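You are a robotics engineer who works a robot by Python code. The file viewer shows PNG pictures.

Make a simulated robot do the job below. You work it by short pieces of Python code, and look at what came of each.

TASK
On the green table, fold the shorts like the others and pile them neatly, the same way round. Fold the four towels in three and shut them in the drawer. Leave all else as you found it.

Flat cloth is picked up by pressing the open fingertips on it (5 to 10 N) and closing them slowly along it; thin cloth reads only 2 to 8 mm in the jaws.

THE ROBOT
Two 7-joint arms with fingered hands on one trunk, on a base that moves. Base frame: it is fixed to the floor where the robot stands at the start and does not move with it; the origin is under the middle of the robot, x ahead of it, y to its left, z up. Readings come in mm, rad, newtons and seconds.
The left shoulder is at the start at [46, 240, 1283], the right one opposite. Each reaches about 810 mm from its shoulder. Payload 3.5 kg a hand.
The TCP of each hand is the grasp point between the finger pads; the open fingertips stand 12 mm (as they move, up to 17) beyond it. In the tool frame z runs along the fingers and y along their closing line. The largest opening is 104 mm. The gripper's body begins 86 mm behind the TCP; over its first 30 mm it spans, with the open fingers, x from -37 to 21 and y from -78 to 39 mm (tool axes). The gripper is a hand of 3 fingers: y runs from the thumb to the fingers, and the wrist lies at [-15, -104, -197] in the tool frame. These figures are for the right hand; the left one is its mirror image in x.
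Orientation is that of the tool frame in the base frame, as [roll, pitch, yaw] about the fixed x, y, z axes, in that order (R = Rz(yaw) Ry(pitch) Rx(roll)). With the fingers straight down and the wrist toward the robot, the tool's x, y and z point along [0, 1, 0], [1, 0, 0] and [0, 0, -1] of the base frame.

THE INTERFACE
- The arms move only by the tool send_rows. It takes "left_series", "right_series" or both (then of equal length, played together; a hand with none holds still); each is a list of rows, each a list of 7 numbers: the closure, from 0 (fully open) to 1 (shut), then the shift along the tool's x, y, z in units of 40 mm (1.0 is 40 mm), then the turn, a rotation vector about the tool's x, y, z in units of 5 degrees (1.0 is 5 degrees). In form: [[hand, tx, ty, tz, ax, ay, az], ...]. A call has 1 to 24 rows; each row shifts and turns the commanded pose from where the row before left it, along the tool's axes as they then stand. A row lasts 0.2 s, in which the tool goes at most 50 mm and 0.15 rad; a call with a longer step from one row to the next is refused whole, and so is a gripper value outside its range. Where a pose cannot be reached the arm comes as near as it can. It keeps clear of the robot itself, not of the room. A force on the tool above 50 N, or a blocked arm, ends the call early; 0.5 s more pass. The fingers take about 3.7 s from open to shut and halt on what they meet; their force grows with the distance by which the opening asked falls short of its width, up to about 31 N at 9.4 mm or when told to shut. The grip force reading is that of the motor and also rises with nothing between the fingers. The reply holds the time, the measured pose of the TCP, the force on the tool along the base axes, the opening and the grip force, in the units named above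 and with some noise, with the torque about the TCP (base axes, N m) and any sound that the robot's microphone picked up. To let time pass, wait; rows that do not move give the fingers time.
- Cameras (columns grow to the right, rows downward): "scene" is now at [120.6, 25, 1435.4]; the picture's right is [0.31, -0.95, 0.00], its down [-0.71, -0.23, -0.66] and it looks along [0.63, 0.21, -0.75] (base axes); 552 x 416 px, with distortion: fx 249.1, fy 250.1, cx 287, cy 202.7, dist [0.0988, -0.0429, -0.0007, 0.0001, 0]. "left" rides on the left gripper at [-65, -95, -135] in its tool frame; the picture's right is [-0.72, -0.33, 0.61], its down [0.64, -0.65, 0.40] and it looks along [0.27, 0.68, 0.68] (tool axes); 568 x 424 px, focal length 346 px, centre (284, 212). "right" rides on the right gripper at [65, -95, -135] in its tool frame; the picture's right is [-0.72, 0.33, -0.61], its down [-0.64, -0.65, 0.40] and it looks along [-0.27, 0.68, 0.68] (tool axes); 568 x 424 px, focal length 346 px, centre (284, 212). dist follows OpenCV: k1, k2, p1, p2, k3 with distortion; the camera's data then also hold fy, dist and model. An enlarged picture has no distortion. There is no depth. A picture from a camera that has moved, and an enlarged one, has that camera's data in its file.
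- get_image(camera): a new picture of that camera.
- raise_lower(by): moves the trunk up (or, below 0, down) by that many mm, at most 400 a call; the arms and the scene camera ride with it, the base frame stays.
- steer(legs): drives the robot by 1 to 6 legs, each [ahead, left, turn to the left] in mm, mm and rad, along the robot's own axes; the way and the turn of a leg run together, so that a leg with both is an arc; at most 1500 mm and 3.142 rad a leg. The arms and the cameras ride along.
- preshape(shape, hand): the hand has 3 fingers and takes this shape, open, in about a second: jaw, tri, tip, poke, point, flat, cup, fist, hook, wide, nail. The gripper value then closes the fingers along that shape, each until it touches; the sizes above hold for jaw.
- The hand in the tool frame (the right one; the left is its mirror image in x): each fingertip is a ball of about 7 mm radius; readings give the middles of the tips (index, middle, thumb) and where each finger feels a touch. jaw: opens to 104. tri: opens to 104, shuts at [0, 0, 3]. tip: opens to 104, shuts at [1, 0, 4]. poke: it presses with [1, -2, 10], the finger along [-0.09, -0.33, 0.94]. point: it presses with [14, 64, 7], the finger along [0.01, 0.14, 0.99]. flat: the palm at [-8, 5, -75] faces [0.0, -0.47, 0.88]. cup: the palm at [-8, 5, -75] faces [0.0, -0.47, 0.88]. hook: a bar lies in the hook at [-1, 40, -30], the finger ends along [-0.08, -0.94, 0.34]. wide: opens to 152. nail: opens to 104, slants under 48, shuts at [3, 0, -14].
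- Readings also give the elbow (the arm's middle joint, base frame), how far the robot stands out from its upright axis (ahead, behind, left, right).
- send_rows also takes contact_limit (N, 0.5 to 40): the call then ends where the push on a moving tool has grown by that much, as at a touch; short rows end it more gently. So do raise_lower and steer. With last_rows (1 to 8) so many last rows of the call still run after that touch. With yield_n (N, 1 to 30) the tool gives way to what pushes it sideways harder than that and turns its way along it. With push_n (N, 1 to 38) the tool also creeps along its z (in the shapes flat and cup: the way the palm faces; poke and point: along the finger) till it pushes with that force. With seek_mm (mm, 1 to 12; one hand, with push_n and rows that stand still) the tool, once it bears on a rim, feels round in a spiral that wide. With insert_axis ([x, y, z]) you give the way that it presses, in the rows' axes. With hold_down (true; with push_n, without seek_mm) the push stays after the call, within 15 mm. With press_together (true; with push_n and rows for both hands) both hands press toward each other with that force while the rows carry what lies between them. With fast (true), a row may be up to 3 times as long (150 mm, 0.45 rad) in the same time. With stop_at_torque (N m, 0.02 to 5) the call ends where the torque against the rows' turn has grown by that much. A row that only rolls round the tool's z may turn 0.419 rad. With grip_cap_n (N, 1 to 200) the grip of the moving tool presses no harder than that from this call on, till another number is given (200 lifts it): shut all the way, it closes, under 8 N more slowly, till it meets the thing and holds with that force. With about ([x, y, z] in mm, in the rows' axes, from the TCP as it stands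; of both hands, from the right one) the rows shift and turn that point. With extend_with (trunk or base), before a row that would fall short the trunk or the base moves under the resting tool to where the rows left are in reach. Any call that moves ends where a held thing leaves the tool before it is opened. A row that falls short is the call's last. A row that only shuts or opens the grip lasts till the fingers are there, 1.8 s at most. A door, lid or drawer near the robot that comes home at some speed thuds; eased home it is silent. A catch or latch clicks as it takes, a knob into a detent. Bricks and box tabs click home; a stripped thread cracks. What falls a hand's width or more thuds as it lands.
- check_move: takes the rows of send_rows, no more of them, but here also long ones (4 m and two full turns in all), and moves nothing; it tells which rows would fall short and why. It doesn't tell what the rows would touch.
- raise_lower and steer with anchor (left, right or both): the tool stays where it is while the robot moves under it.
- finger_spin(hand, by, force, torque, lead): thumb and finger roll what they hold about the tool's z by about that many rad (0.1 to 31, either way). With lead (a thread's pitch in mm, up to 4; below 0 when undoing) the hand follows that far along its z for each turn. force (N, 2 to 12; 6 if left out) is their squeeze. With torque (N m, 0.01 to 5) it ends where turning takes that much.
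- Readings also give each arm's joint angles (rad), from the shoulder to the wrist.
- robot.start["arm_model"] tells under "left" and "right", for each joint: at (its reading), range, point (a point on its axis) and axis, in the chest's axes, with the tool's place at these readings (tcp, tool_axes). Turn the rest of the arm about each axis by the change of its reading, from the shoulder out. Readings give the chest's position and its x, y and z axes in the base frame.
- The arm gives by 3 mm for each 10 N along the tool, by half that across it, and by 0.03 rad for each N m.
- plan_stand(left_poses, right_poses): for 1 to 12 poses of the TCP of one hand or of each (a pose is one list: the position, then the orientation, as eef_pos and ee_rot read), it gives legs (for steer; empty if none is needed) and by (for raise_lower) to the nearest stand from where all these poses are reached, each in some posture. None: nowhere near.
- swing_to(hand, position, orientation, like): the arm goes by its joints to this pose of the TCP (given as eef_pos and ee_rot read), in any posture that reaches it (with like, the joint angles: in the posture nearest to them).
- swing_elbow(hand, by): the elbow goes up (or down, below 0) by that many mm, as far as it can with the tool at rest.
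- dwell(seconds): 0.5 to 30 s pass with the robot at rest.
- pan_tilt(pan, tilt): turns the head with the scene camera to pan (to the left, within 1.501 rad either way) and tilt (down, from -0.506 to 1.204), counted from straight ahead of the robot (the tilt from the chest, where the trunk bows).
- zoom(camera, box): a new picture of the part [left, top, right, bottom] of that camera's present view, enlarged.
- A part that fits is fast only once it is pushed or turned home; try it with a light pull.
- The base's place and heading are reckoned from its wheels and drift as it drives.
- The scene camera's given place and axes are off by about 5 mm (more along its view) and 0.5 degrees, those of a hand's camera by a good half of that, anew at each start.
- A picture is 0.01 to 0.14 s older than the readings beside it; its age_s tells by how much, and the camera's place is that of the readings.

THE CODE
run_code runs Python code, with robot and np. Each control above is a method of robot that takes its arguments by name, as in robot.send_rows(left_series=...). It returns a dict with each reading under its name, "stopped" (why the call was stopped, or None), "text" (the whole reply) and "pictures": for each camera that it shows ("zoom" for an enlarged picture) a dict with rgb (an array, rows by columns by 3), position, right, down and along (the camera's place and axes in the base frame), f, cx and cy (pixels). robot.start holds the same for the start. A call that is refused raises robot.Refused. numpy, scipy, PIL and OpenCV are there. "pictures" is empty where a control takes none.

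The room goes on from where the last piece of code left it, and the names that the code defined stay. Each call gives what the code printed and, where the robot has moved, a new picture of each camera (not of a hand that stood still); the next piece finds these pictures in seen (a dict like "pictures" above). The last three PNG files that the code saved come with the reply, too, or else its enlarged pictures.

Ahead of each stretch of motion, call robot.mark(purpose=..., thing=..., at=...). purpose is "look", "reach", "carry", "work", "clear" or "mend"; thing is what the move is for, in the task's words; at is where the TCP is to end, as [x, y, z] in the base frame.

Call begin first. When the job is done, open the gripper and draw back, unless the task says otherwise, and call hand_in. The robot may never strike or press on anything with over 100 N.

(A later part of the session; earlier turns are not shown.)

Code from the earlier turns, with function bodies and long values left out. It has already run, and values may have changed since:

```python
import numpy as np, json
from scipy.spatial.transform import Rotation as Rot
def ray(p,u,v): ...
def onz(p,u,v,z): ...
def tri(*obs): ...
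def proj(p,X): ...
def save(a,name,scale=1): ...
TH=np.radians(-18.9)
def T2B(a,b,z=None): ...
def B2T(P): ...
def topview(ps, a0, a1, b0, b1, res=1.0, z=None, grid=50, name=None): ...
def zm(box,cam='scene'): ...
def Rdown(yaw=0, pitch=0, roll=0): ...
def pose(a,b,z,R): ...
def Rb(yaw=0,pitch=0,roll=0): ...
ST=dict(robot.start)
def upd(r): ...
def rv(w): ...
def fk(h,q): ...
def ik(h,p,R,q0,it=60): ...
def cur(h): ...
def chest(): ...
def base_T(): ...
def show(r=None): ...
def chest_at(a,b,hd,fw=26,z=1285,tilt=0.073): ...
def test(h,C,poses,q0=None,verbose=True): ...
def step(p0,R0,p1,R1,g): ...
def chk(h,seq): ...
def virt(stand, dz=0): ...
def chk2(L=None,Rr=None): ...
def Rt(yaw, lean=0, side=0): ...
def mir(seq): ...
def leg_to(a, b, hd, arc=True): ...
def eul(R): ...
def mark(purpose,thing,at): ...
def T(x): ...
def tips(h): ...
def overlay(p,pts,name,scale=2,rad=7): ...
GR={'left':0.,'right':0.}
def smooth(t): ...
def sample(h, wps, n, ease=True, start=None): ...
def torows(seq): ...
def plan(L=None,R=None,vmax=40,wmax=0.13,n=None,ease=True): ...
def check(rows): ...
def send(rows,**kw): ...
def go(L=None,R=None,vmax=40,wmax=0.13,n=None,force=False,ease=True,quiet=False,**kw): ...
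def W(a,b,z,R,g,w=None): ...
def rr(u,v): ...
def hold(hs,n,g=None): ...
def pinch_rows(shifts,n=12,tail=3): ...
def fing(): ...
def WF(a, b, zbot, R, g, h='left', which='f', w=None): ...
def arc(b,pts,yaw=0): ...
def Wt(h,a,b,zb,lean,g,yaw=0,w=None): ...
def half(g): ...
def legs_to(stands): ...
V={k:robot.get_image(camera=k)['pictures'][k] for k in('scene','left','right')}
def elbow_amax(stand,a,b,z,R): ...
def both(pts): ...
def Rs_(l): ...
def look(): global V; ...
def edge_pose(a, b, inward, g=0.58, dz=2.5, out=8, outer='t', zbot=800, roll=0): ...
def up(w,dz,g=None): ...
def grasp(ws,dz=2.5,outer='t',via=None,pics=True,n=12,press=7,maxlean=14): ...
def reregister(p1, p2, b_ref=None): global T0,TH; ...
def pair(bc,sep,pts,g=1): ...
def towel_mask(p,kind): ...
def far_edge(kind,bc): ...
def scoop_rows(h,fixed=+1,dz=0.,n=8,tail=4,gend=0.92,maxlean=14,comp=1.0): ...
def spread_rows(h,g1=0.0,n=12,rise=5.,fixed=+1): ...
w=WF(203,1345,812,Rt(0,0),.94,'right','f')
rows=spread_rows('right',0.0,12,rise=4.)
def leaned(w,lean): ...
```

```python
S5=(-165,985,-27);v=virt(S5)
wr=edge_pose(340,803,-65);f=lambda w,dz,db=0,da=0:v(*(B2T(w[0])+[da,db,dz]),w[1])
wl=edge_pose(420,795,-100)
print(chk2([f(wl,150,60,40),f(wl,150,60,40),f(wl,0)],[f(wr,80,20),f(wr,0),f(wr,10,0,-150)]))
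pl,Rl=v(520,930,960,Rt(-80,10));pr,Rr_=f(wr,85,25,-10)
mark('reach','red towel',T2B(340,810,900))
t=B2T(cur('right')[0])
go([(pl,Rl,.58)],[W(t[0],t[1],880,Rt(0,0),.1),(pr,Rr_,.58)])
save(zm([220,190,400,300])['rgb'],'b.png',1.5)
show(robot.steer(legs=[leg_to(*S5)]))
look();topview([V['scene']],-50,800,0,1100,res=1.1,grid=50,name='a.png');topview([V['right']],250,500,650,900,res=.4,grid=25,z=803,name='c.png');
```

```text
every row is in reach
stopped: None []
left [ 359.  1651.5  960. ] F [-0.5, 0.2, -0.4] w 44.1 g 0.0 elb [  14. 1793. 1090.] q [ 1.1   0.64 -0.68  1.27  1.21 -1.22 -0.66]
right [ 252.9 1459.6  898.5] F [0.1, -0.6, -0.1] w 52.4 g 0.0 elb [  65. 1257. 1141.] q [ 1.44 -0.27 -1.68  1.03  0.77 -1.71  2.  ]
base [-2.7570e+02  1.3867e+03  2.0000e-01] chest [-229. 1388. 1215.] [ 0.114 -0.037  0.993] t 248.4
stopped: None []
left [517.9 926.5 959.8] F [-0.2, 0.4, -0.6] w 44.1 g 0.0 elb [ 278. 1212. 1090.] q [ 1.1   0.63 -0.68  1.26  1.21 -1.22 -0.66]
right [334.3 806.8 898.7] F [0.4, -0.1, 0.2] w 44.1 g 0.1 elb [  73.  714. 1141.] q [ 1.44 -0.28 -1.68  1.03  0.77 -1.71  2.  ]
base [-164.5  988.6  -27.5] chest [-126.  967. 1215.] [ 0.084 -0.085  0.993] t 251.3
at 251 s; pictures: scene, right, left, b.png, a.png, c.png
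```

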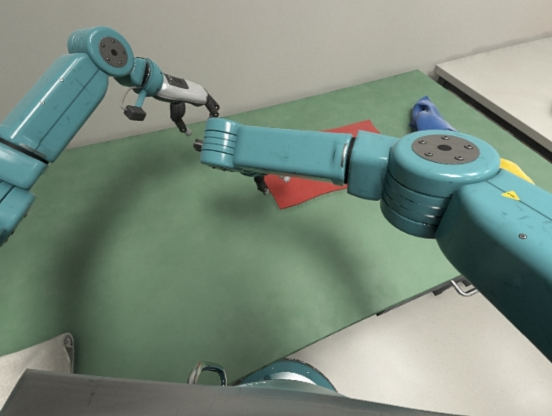

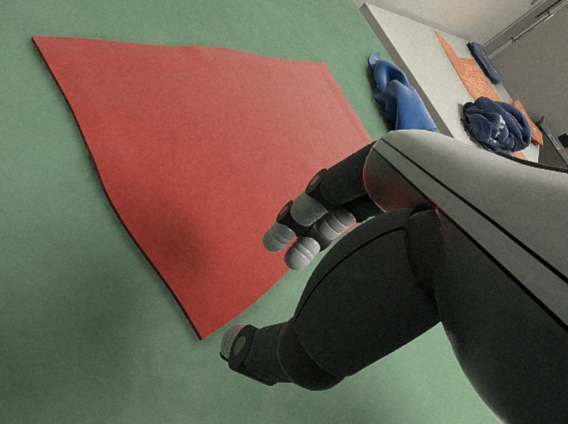

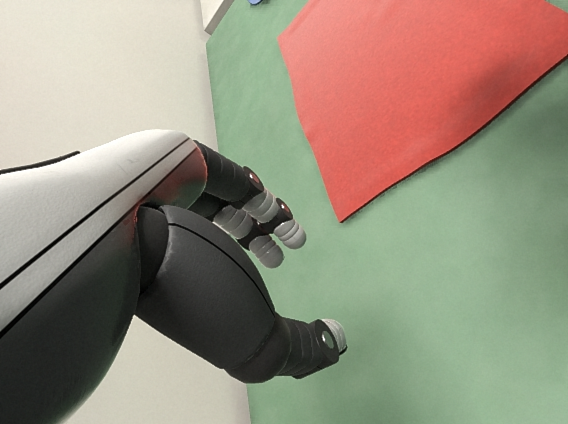

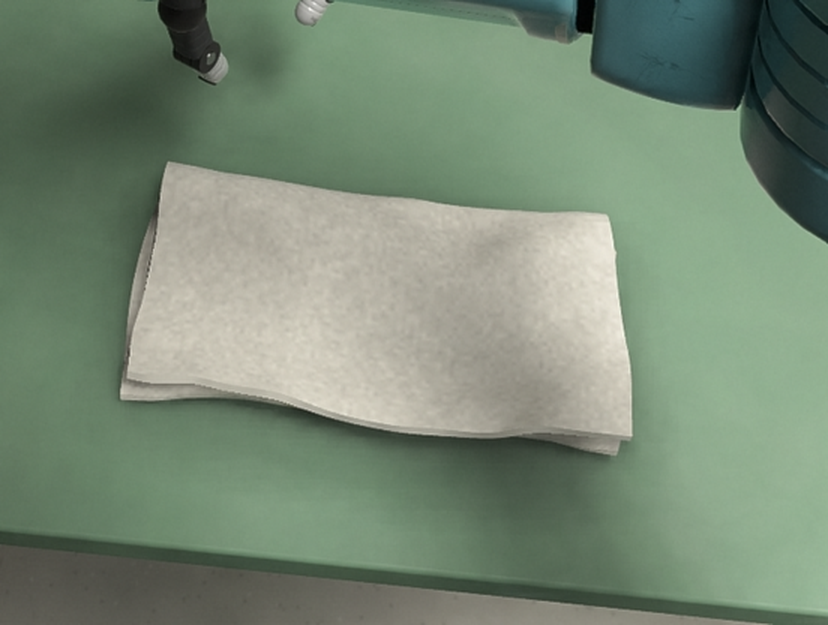

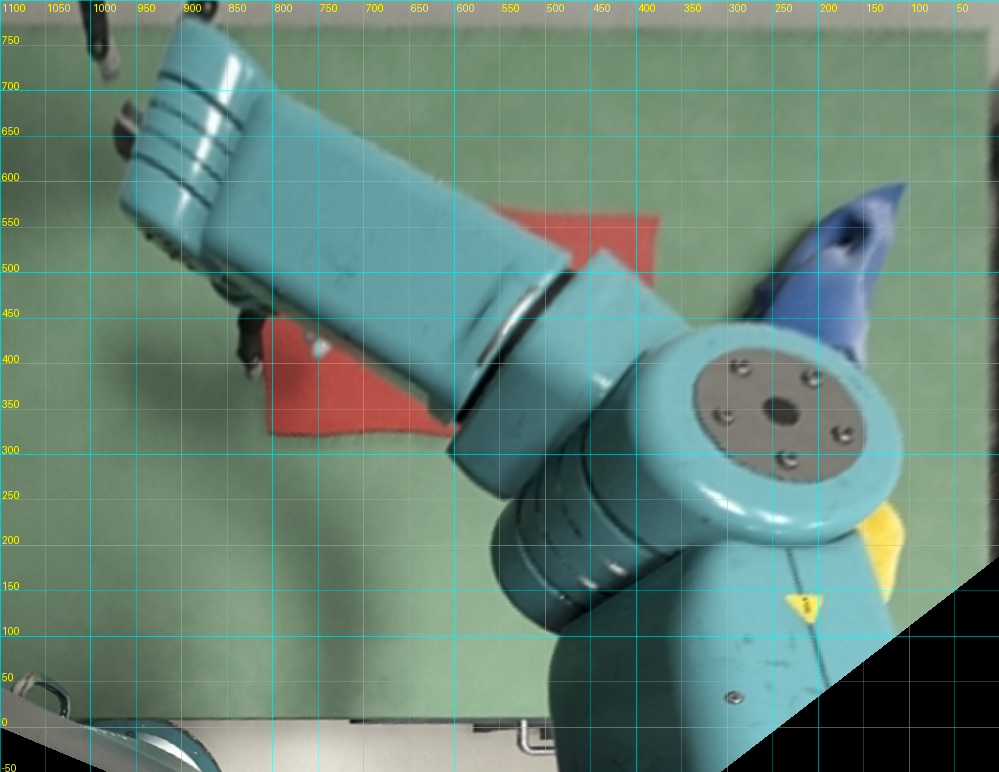

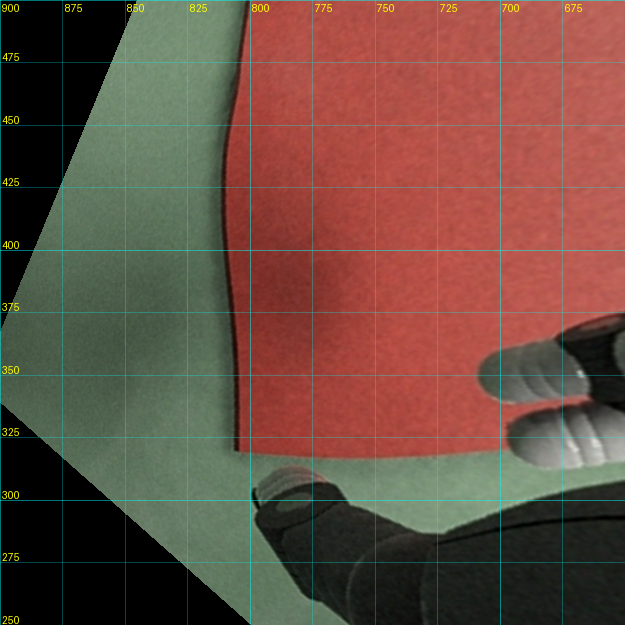

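```python
ws={'right':edge_pose(330,805,-65,g=.58,dz=2.0)}
mark('reach','red towel',ws['right'][0])
grasp(ws,dz=2.0,n=8,press=7);fing()
```

```text
left_fingertips: [[-6.2, 29.3, 2.9], [11.2, 28.7, 4.2], [0.2, -28.9, 3.4]]
right_fingertips: [[6.4, 29.6, 3.9], [-11.4, 28.8, 3.8], [0.3, -30.7, 2.5]]
right_touch: [-, -, [4.0, -32.1, 12.5]]
stopped: None []
left [517.4 924.9 960.2] F [-0.1, 0.3, -0.1] w 44.1 g 0.0 elb [ 278. 1211. 1090.] q [ 1.1   0.63 -0.68  1.26  1.21 -1.22 -0.66]
right [347.1 767.  813.2] F [-0.8, -0.3, 7.4] w 6.5 g 31.3 elb [  56.  731. 1087.] q [ 1.24 -0.3  -1.67  0.76  0.52 -1.5   1.92]
base [-160.   984.7  -27.9] chest [-126.  966. 1215.] [ 0.084 -0.086  0.993] t 256.9
left_fingertips: [[-6.2, 29.3, 2.9], [11.2, 28.7, 4.2], [0.2, -28.9, 3.4]]
right_fingertips: [[6.8, 10.3, 3.1], [-10.6, 9.4, 3.2], [2.0, -5.1, 1.2]]
at 257 s; pictures: scene, right, c.png
```

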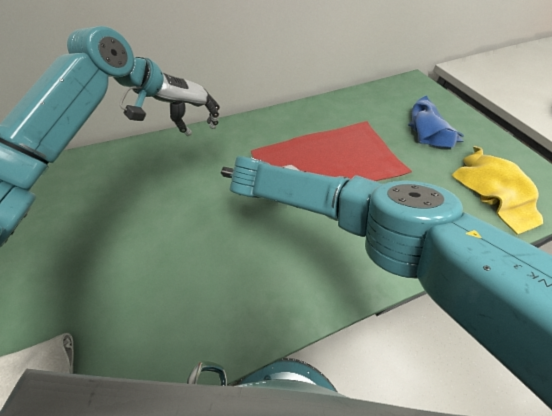

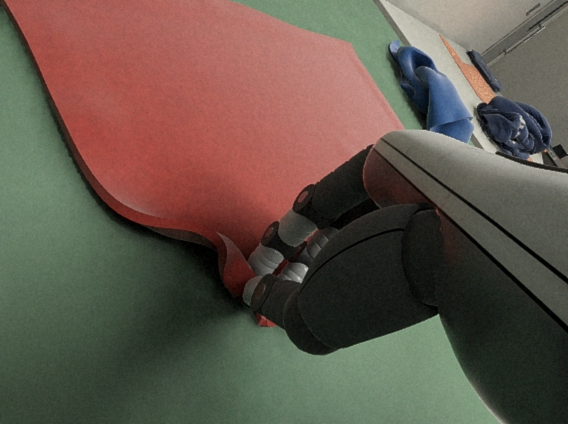

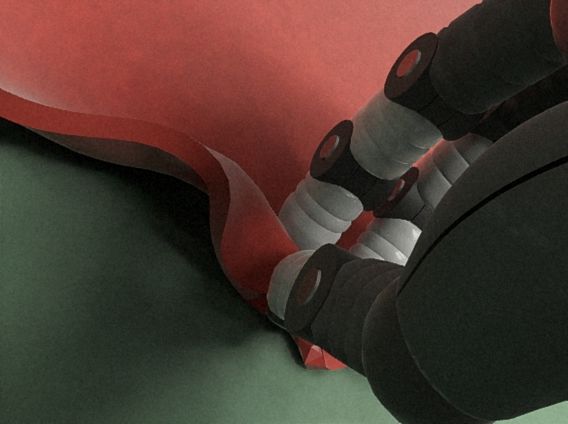

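```python
p,R=cur('right')
mark('carry','red towel',T2B(190,790,826))
go([W(490,900,950,Rt(-90,5),.58),W(420,830,910,Rt(-100,0),.58)],[W(325,772,826,R,1),W(190,790,828,R,1)],vmax=18)
look();topview([V['scene']],0,650,300,1000,res=.8,grid=50,name='a.png');topview([V['left']],250,500,650,900,res=.4,grid=25,z=803,name='c.png');
```

```text
stopped: None []
left [420.6 830.  909.7] F [-0.1, 0.3, 0.2] w 44.1 g 0.0 elb [ 270. 1139. 1070.] q [ 1.1   0.39 -0.76  1.14  1.31 -1.32 -0.83]
right [189.4 790.2 824.8] F [1.0, 0.1, -0.3] w 5.7 g 30.6 elb [  12.  639. 1048.] q [ 1.13  0.04 -1.71  1.7   0.45 -2.01  2.27]
base [-160.   984.8  -27.8] chest [-125.  966. 1215.] [ 0.084 -0.086  0.993] t 259.9
at 260 s; pictures: scene, right, left, a.png, c.png
```

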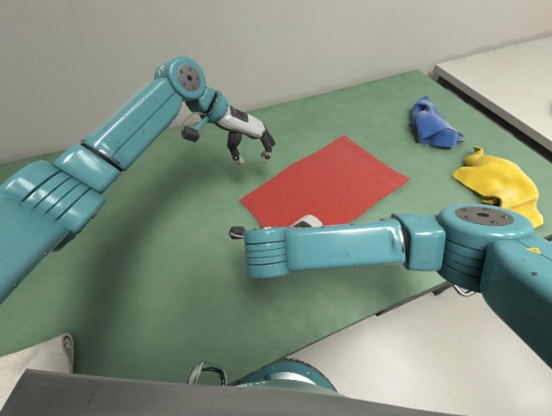

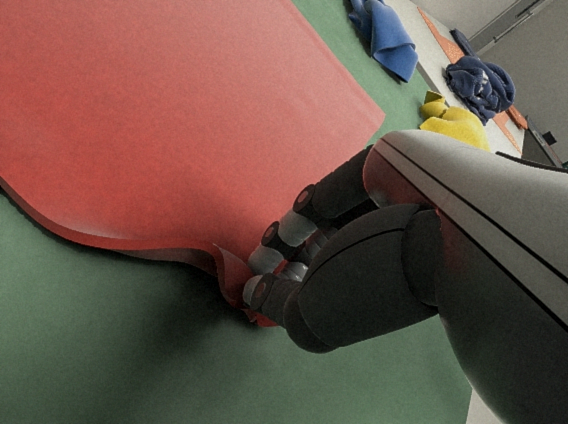

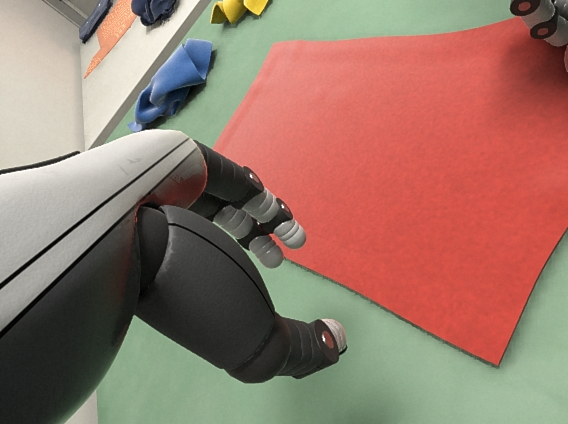

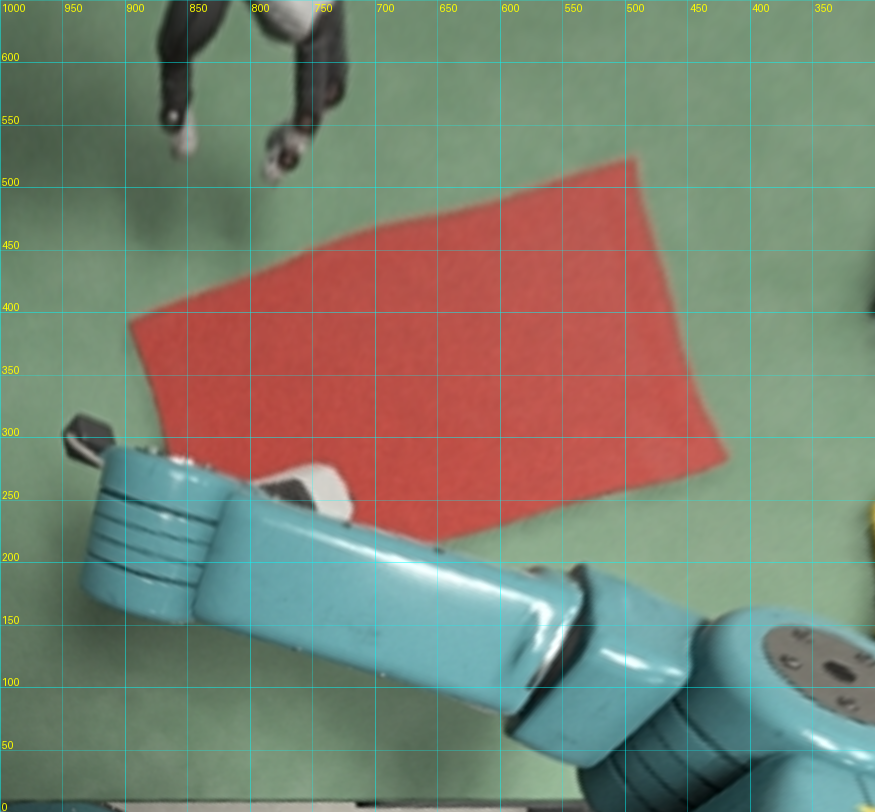

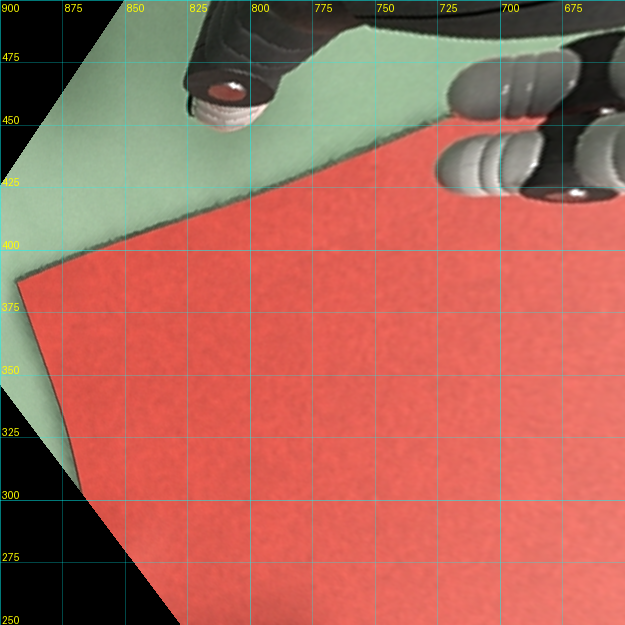

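```python
def grasp(ws,dz=2.5,outer='t',via=None,pics=True,n=8,press=7,maxlean=14,cap=None,gend=.92):
    if not isinstance(outer,dict): outer={h:outer for h in ws}
    paths={h:((via or {}).get(h,[]))+[up(w,45),up(w,8)] for h,w in ws.items()}
    go(paths.get('left'),paths.get('right'),vmax=32,quiet=True)
    r=send(hold(ws.keys(),5),push_n=press);print([l for l in ST['text'].split('\n') if 'touch' in l],[B2T(cur(h)[0]).round(1) for h in ws])
    rows={h:scoop_rows(h,+1 if outer[h]=='t' else -1,dz,n=n,maxlean=maxlean,gend=gend) for h in ws}
    show(send(rows,push_n=press,**({'grip_cap_n':cap} if cap else {})));fing()
    if pics:
        if 'left' in ws: save(zm([200,170,440,350],'left')['rgb'],'b.png')
        if 'right' in ws: save(zm([130,170,370,350],'right')['rgb'],'c.png')
ws={'left':edge_pose(374,888,-88,g=.58,dz=2.0)}
mark('reach','red towel',ws['left'][0])
grasp(ws,dz=2.0,cap=16)
```

```text
[] [array([374.7, 865.5, 813.2])]
stopped: None []
left [375.6 848.  812.4] F [1.0, 1.7, 7.2] w 11.0 g 16.2 elb [ 223. 1195. 1005.] q [ 0.77  0.49 -0.74  1.39  1.16 -1.01 -0.63]
right [189.  790.2 824.9] F [0.2, -0.4, 0.0] w 5.7 g 31.0 elb [  12.  639. 1048.] q [ 1.13  0.04 -1.71  1.7   0.45 -2.01  2.27]
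base [-160.   984.8  -27.8] chest [-126.  966. 1215.] [ 0.084 -0.086  0.993] t 266.3
left_fingertips: [[-6.5, 9.2, 2.9], [10.6, 10.1, 2.3], [-2.1, -5.6, 0.6]]
right_fingertips: [[7.0, 10.2, 3.7], [-10.6, 9.4, 3.2], [2.0, -5.1, 1.2]]
at 266 s; pictures: scene, left, b.png
```

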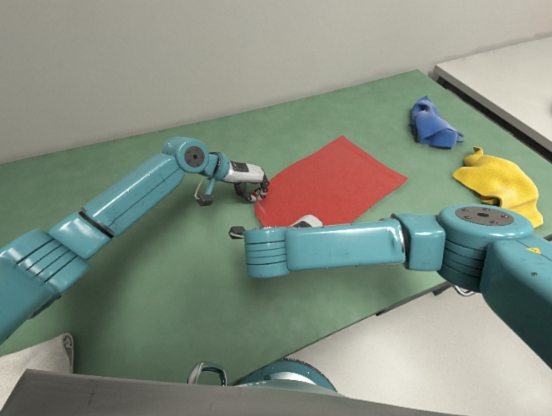

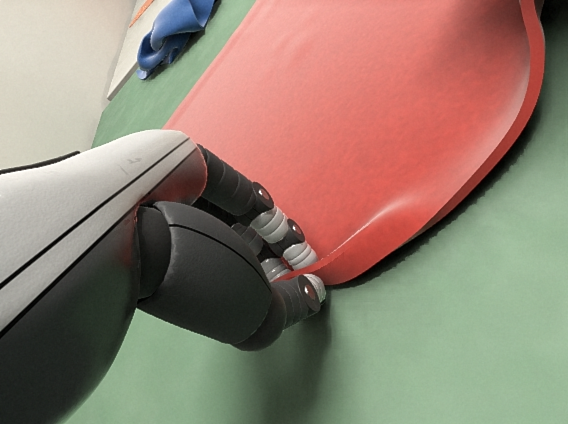

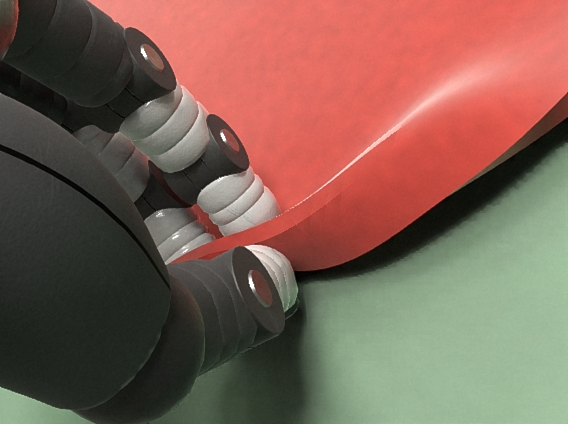

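```python
SB=(-640,1060,0);v=virt(SB);bc=1060;sep=198
def Rh(h,lean,toe=0): 
    # side-by-side carrying orientation; toe>0 turns the closing line inward
    return Rt(-toe if h=='left' else toe,lean)
pl,Rl=v(-140,bc+sep/2,1040,Rh('left',22,12));pr,Rr_=v(-140,bc-sep/2,1040,Rh('right',22,15))
print(B2T(pl),B2T(pr))
mark('carry','red towel',T2B(230,bc+99,1040))
go([W(372,848,880,Rt(-75,0,-8),1),(pl,Rl,1)],[W(195,785,885,Rt(-55,0,-8),1),(pr,Rr_,1)],vmax=28)
show(robot.steer(legs=[leg_to(*SB)]))
```

```text
[ 328.52611216  839.34813879 1040.        ] [ 236.25237015  664.16378864 1040.        ]
stopped: None []
left [ 328.4  839.1 1035.1] F [0.3, 0.6, 0.1] w 6.5 g 15.7 elb [ 219. 1159.  998.] q [ 0.78  0.37 -0.7   2.28  0.12 -1.68  0.63]
right [ 236.6  665.5 1039.6] F [0.5, 0.5, -1.0] w 4.6 g 30.8 elb [ -77.  480. 1257.] q [ 1.91  0.68 -1.9   2.28  0.51 -1.29  1.6 ]
base [-160.   984.8  -27.9] chest [-125.  966. 1214.] [ 0.085 -0.086  0.993] t 269.9
stopped: stopped in leg 1: the held thing left the tool; the commanded pose is now the measured one []
left [-129.5 1158.  1035.2] F [0.1, 0.2, -0.2] w 6.5 g 15.9 elb [-374. 1391.  999.] q [ 0.79  0.37 -0.71  2.27  0.12 -1.69  0.63]
right [-130.8  960.9 1039.5] F [0.4, 0.8, -0.6] w 6.1 g 31.1 elb [-324.  652. 1257.] q [ 1.91  0.68 -1.9   2.28  0.51 -1.29  1.6 ]
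base [-6.301e+02  1.062e+03 -2.000e-01] chest [-591. 1061. 1214.] [ 0.115 -0.038  0.993] t 274.0
at 274 s; pictures: scene, right, left
```

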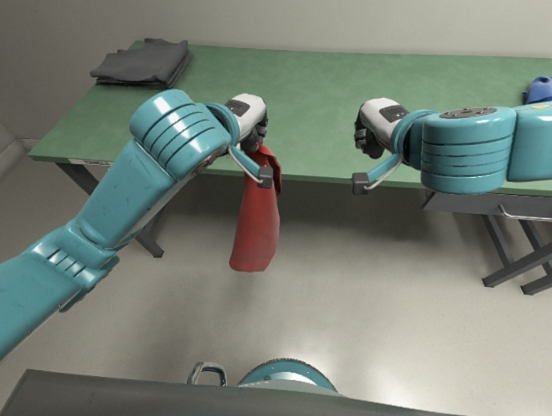

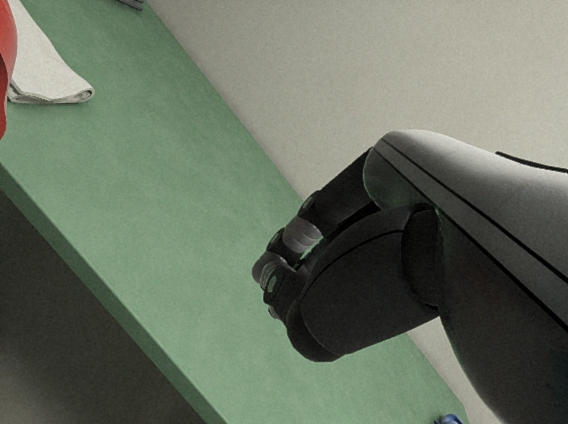

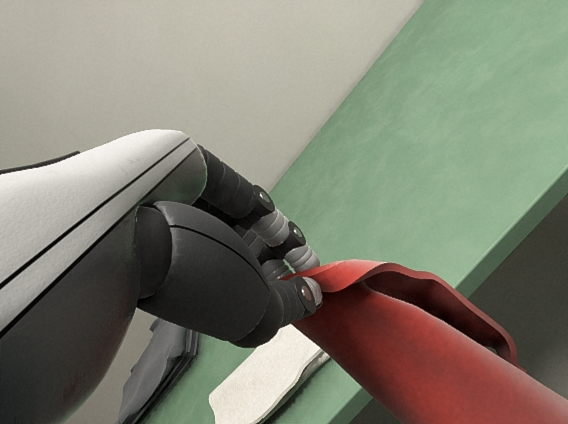

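```python
fing();look()
zc=zm([190,130,350,280]);save(zc['rgb'],'a.png',2)
zl=zm([290,230,568,424],'left');save(zl['rgb'],'b.png',2)
```

```text
left_fingertips: [[-5.5, 9.4, 3.7], [9.9, 8.5, 3.4], [1.1, -5.5, 1.4]]
right_fingertips: [[1.1, 7.4, 2.8], [-10.7, -5.0, -2.6], [0.2, 4.8, -5.1]]
at 278 s; pictures: a.png, b.png
```

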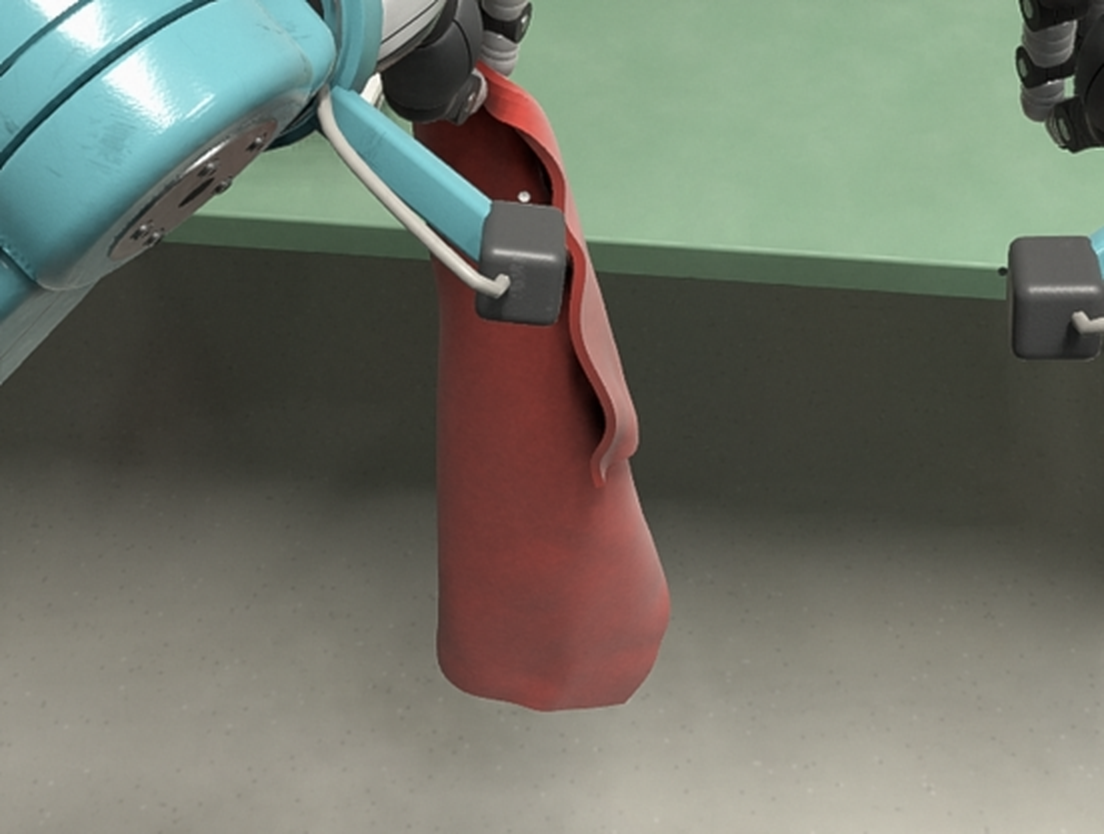

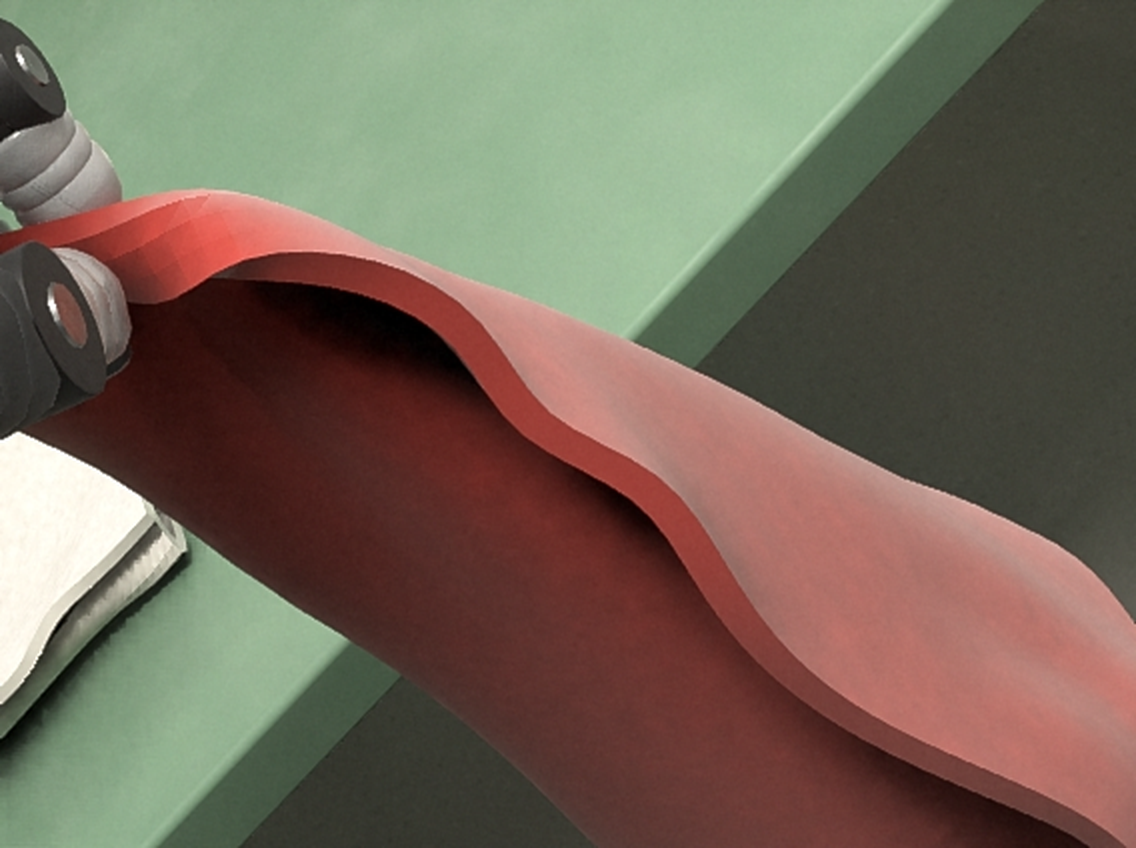

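```python
X,e=tri((zc,598/2,487/2),(V['left'],518,370));print(B2T(X),e,np.linalg.norm(X-cur('left')[0]))
def Rshake(h,yaw,down=0):
    # fingers point along yaw (deg from +a), tipped down; closing line level; index on top
    s=1 if h=='right' else -1
    z=np.array([1.,0,0]);y=np.array([0,-s,0.]);R=np.array([np.cross(y,z),y,z]).T
    return Rot.from_euler('z',TH+np.radians(yaw)).as_matrix()@Rot.from_euler('y',np.radians(down)).as_matrix()@R
L=[W(-85,1100,1190,Rt(10,30),1)];R=[W(-170,930,1010,Rt(20,40),.7),W(-195,985,985,Rshake('right',25,20),.5)]
print(check(plan(L,R)))
mark('mend','red towel',T2B(-195,985,985))
go(L,R,vmax=22)
look();save(V['right']['rgb'],'b.png',2);zc=zm([200,40,420,260]);save(zc['rgb'],'a.png',2)
```

```text
[ 105.09352974 1150.81764426  424.5       ] [16.6, 16.6] 654.242607906272
every row is in reach
stopped: None []
left [ -84.7 1099.7 1189.5] F [0.2, 0.4, -0.3] w 6.5 g 15.2 elb [-275. 1328. 1149.] q [ 1.43  0.17 -0.96  1.96  0.17 -1.99  1.15]
right [-194.8  984.8  985.1] F [1.6, 1.2, -1.6] w 50.5 g 0.0 elb [-434.  733.  956.] q [ 0.59  0.38 -1.32  2.28 -0.79 -1.87  2.6 ]
base [-6.301e+02  1.062e+03 -2.000e-01] chest [-590. 1061. 1214.] [ 0.115 -0.038  0.993] t 286.2
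at 288 s; pictures: scene, right, left, b.png, a.png
```

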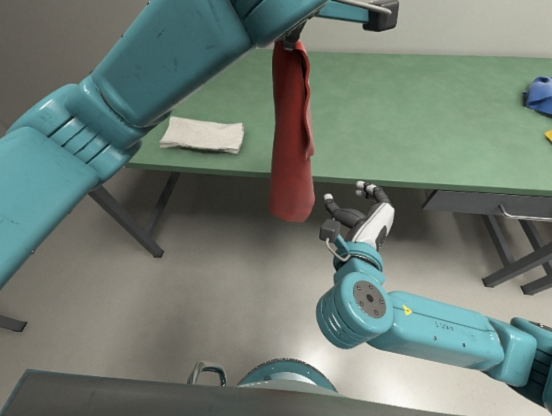

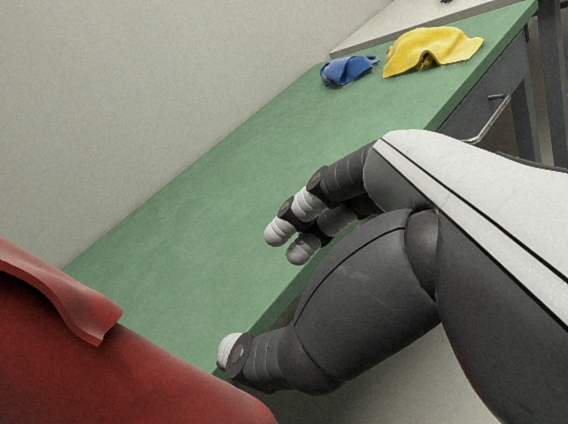

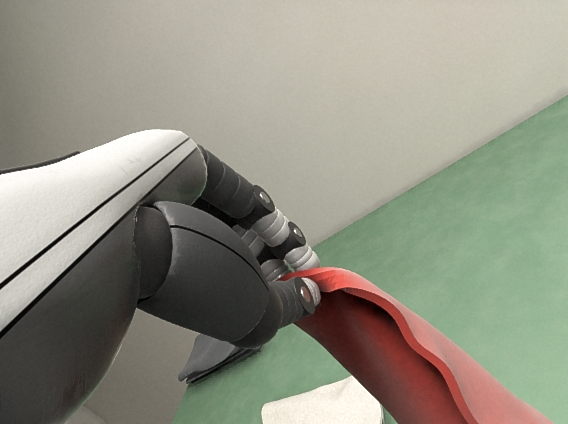

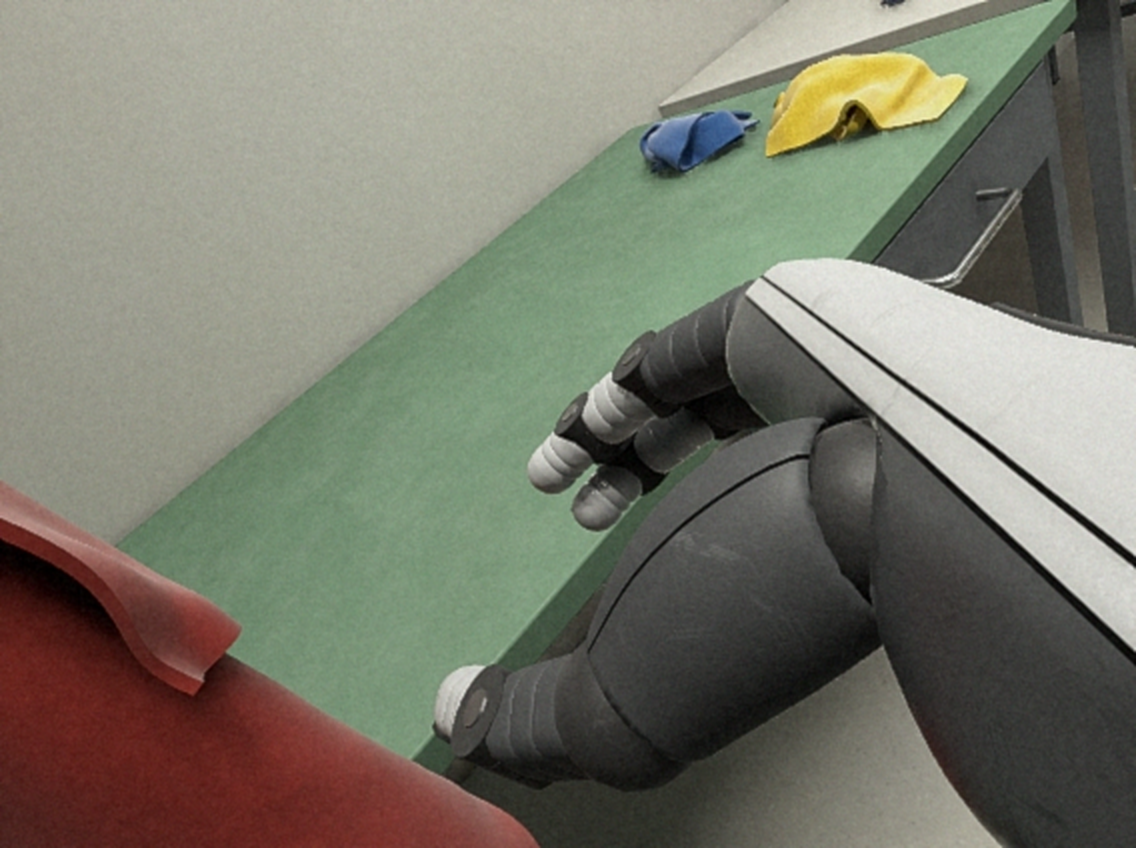

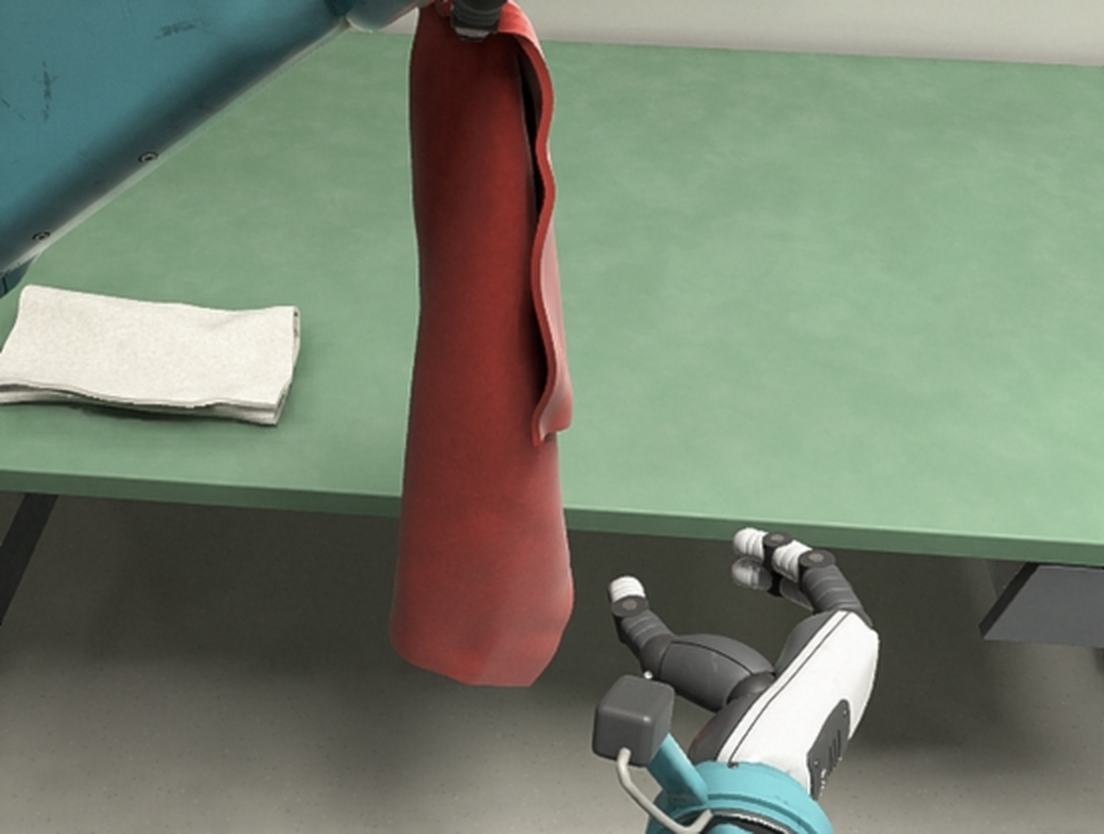

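```python
look();zc=zm([260,90,360,180]);zr=zm([0,230,200,380],'right');save(zc['rgb'],'a.png',2);save(zr['rgb'],'b.png',2)
print(zc['rgb'].shape,zr['rgb'].shape)
```

```text
(417, 552, 3) (424, 568, 3)
at 290 s; pictures: a.png, b.png
```

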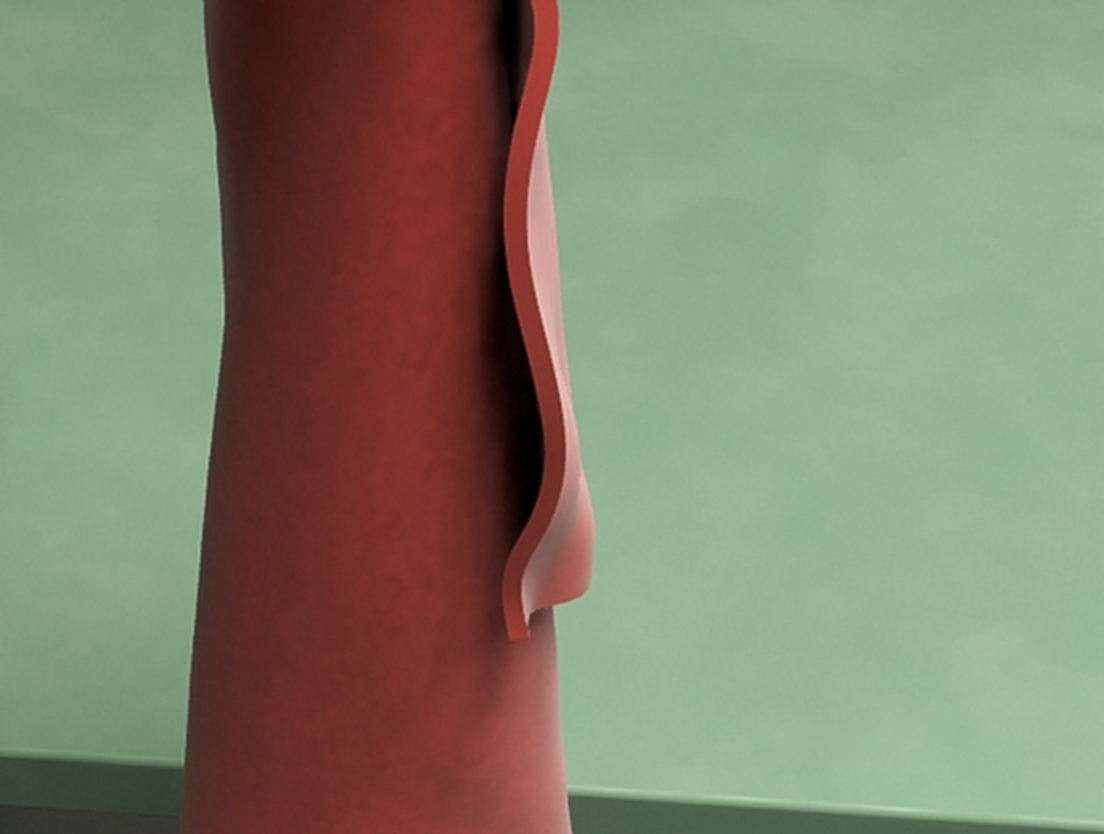

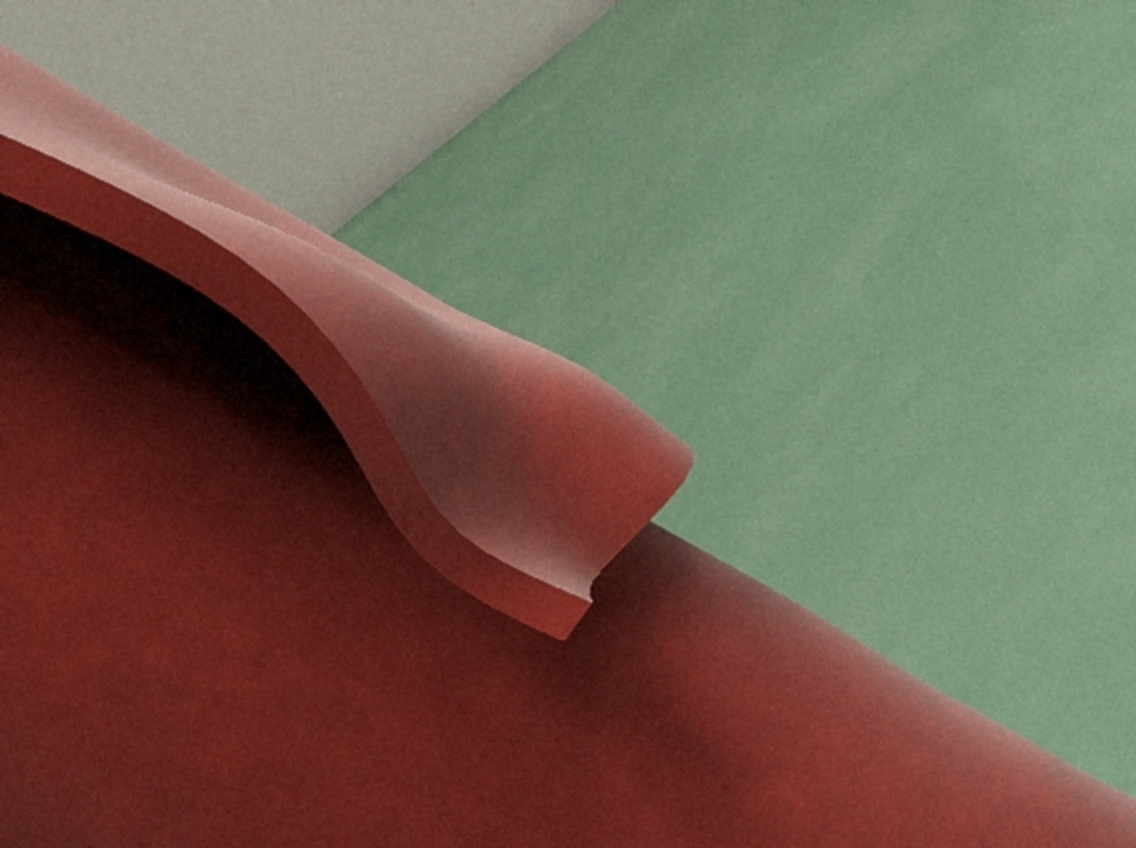

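```python
for nm,s,r_ in (('tip',(518,638),(578,620)),('bend',(515,575),(440,545)),('bulge',(555,460),(270,310)),('kink',(590,592),(692,458)),('body',(552,608),(652,520))):
    print(nm,T(tri((zc,s[0]/2,s[1]/2),(zr,r_[0]/2,r_[1]/2))))
print([B2T(t).round(1) for t in tips('right')],B2T(zr['position']),B2T(zc['position']))
zs=zm([315,170,395,230]);overlay(zs,tips('right'),'a.png')
```

```text
tip (array([-119.2, 1064.1,  989.4]), [0.6, 0.6])
bend (array([-116.4, 1066.3, 1004.6]), [1.1, 1.1])
bulge (array([-111.1, 1060.4, 1031.8]), [1.4, 1.4])
kink (array([ -97. , 1048.5,  983.5]), [0.4, 0.4])
body (array([-102.4, 1056. ,  983.4]), [0.4, 0.4])
[array([-175.8,  957.3,  989.7]), array([-181. ,  954.8,  973.7]), array([-206.5, 1016.3,  983.7])] [-329.81876998 1026.78820602 1091.6       ] [-493.20204441 1067.72603248 1355.6       ]
at 290 s; pictures: a.png
```

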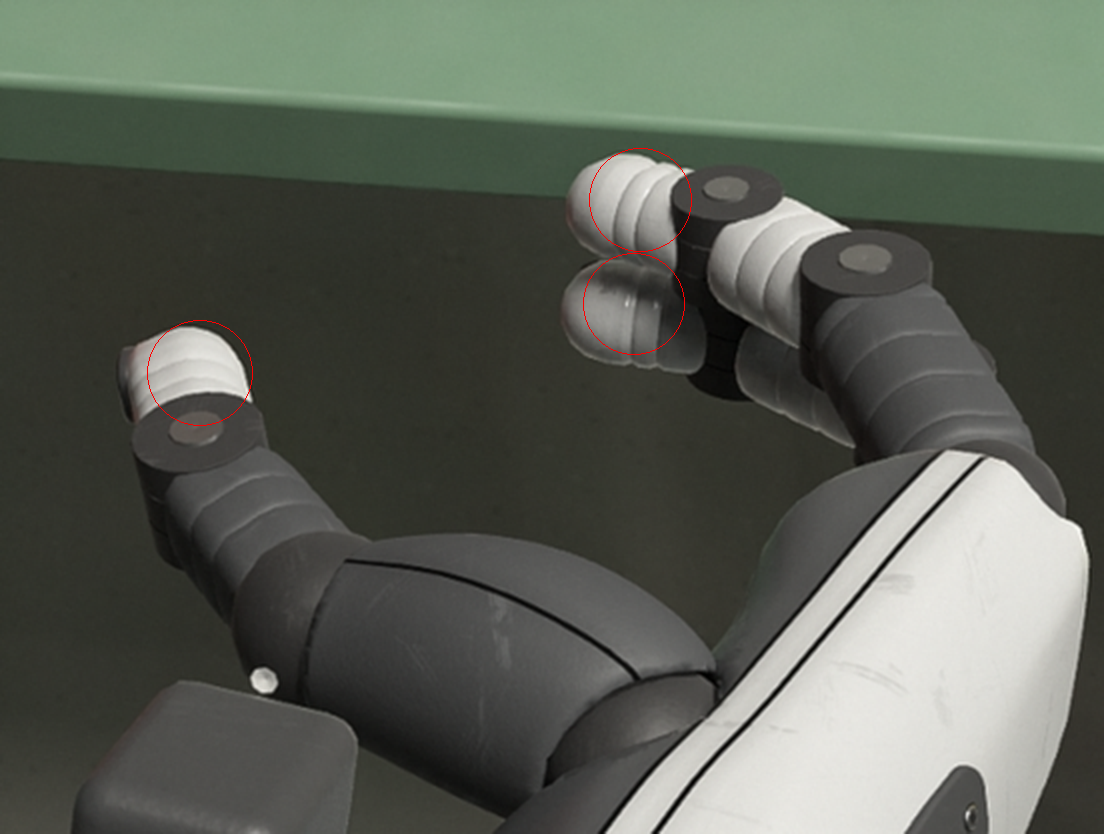

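```python
Rg=Rshake('right',-5,15)
R=[W(-165,1050,1015,Rg,.62),W(-135,1057,1013,Rg,.62),W(-104,1056,1010,Rg,.62)]
print(check(plan(None,R,vmax=20)))
mark('mend','red towel',R[-1][0])
go(None,R,vmax=20)
save(zm([130,150,400,370],'right')['rgb'],'c.png',1.5);save(zm([260,90,370,190])['rgb'],'a.png',1.5)
```

```text
right hand would fall short: row 1, 2, 3, 4, 5 (row 1: the arm would meet the robot's body; short by 4.0 mm and 0.017 rad; the last pose is in reach with the trunk moved by -250.0 mm; with extend_with the robot looks for a place from which the rows are in reach)
Traceback (most recent call last):
  File "code92", line 6, in <module>
    go(None,R,vmax=20)
    ~~^^^^^^^^^^^^^^^^
  File "code18", line 43, in go
    if 'every row is in reach' not in t and not force: raise RuntimeError(t)
                                                       ^^^^^^^^^^^^^^^^^^^^^
RuntimeError: right hand would fall short: row 1, 2, 3, 4, 5 (row 1: the arm would meet the robot's body; short by 4.0 mm and 0.017 rad; the last pose is in reach with the trunk moved by -250.0 mm; with extend_with the robot looks for a place from which the rows are in reach)
at 290 s; pictures: scene
```

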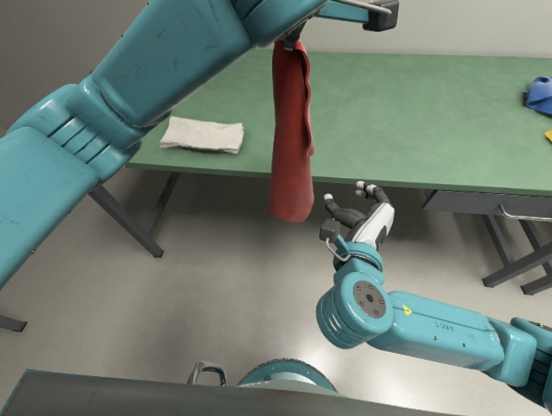

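```python
G=np.array([-103,1056,1010.]);ok=[]
for yaw,down in ((0,25),(5,20),(10,20),(10,30),(15,20),(20,20),(25,15)):
    Rg=Rshake('right',yaw,down);d=np.array([np.cos(np.radians(yaw)),np.sin(np.radians(yaw)),0])
    R=[W(-160,1005,1005,Rshake('right',(yaw+25)/2,down),.58),W(*(G-42*d+[0,0,3]),Rg,.62),W(*G,Rg,.62)]
    t=check(plan(None,R,vmax=20));print(yaw,down,t[:140])
```

```text
0 25 right hand would fall short: row 8 (row 8: the arm would meet the robot's body; short by 12.0 mm and 0.052 rad; the last pose is in reach wi
5 20 every row is in reach
10 20 every row is in reach
10 30 every row is in reach
15 20 every row is in reach
20 20 every row is in reach
25 15 every row is in reach
at 290 s; pictures: scene
```

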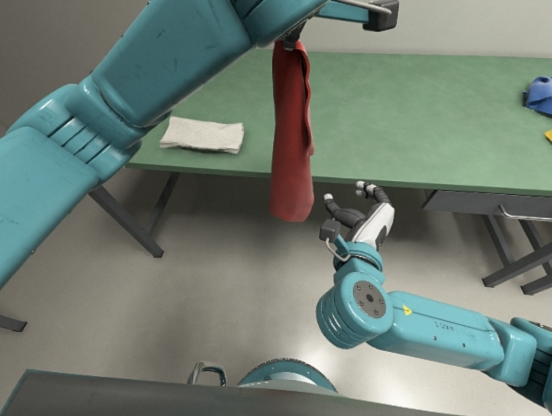

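```python
yaw,down=8,20;Rg=Rshake('right',yaw,down);d=np.array([np.cos(np.radians(yaw)),np.sin(np.radians(yaw)),0])
R=[W(-160,1005,1005,Rshake('right',(yaw+25)/2,down),.58),W(*(G-42*d+[0,0,3]),Rg,.62),W(*G,Rg,.62)]
mark('mend','red towel',R[-1][0])
go(None,R,vmax=20)
save(zm([130,150,400,370],'right')['rgb'],'c.png',1.5);save(zm([260,90,370,190])['rgb'],'a.png',1.5)
```

```text
stopped: None []
left [ -84.7 1100.  1189.5] F [0.5, 0.3, -0.2] w 6.5 g 15.4 elb [-275. 1328. 1149.] q [ 1.43  0.17 -0.96  1.96  0.17 -1.98  1.15]
right [-103.3 1055.1 1010.2] F [1.5, 1.8, -1.9] w 40.7 g 0.1 elb [-380.  873.  983.] q [ 0.78 -0.09 -1.18  1.66 -0.8  -1.96  2.63]
base [-6.301e+02  1.062e+03 -2.000e-01] chest [-591. 1061. 1214.] [ 0.115 -0.038  0.993] t 292.7
at 294 s; pictures: scene, right, c.png, a.png
```

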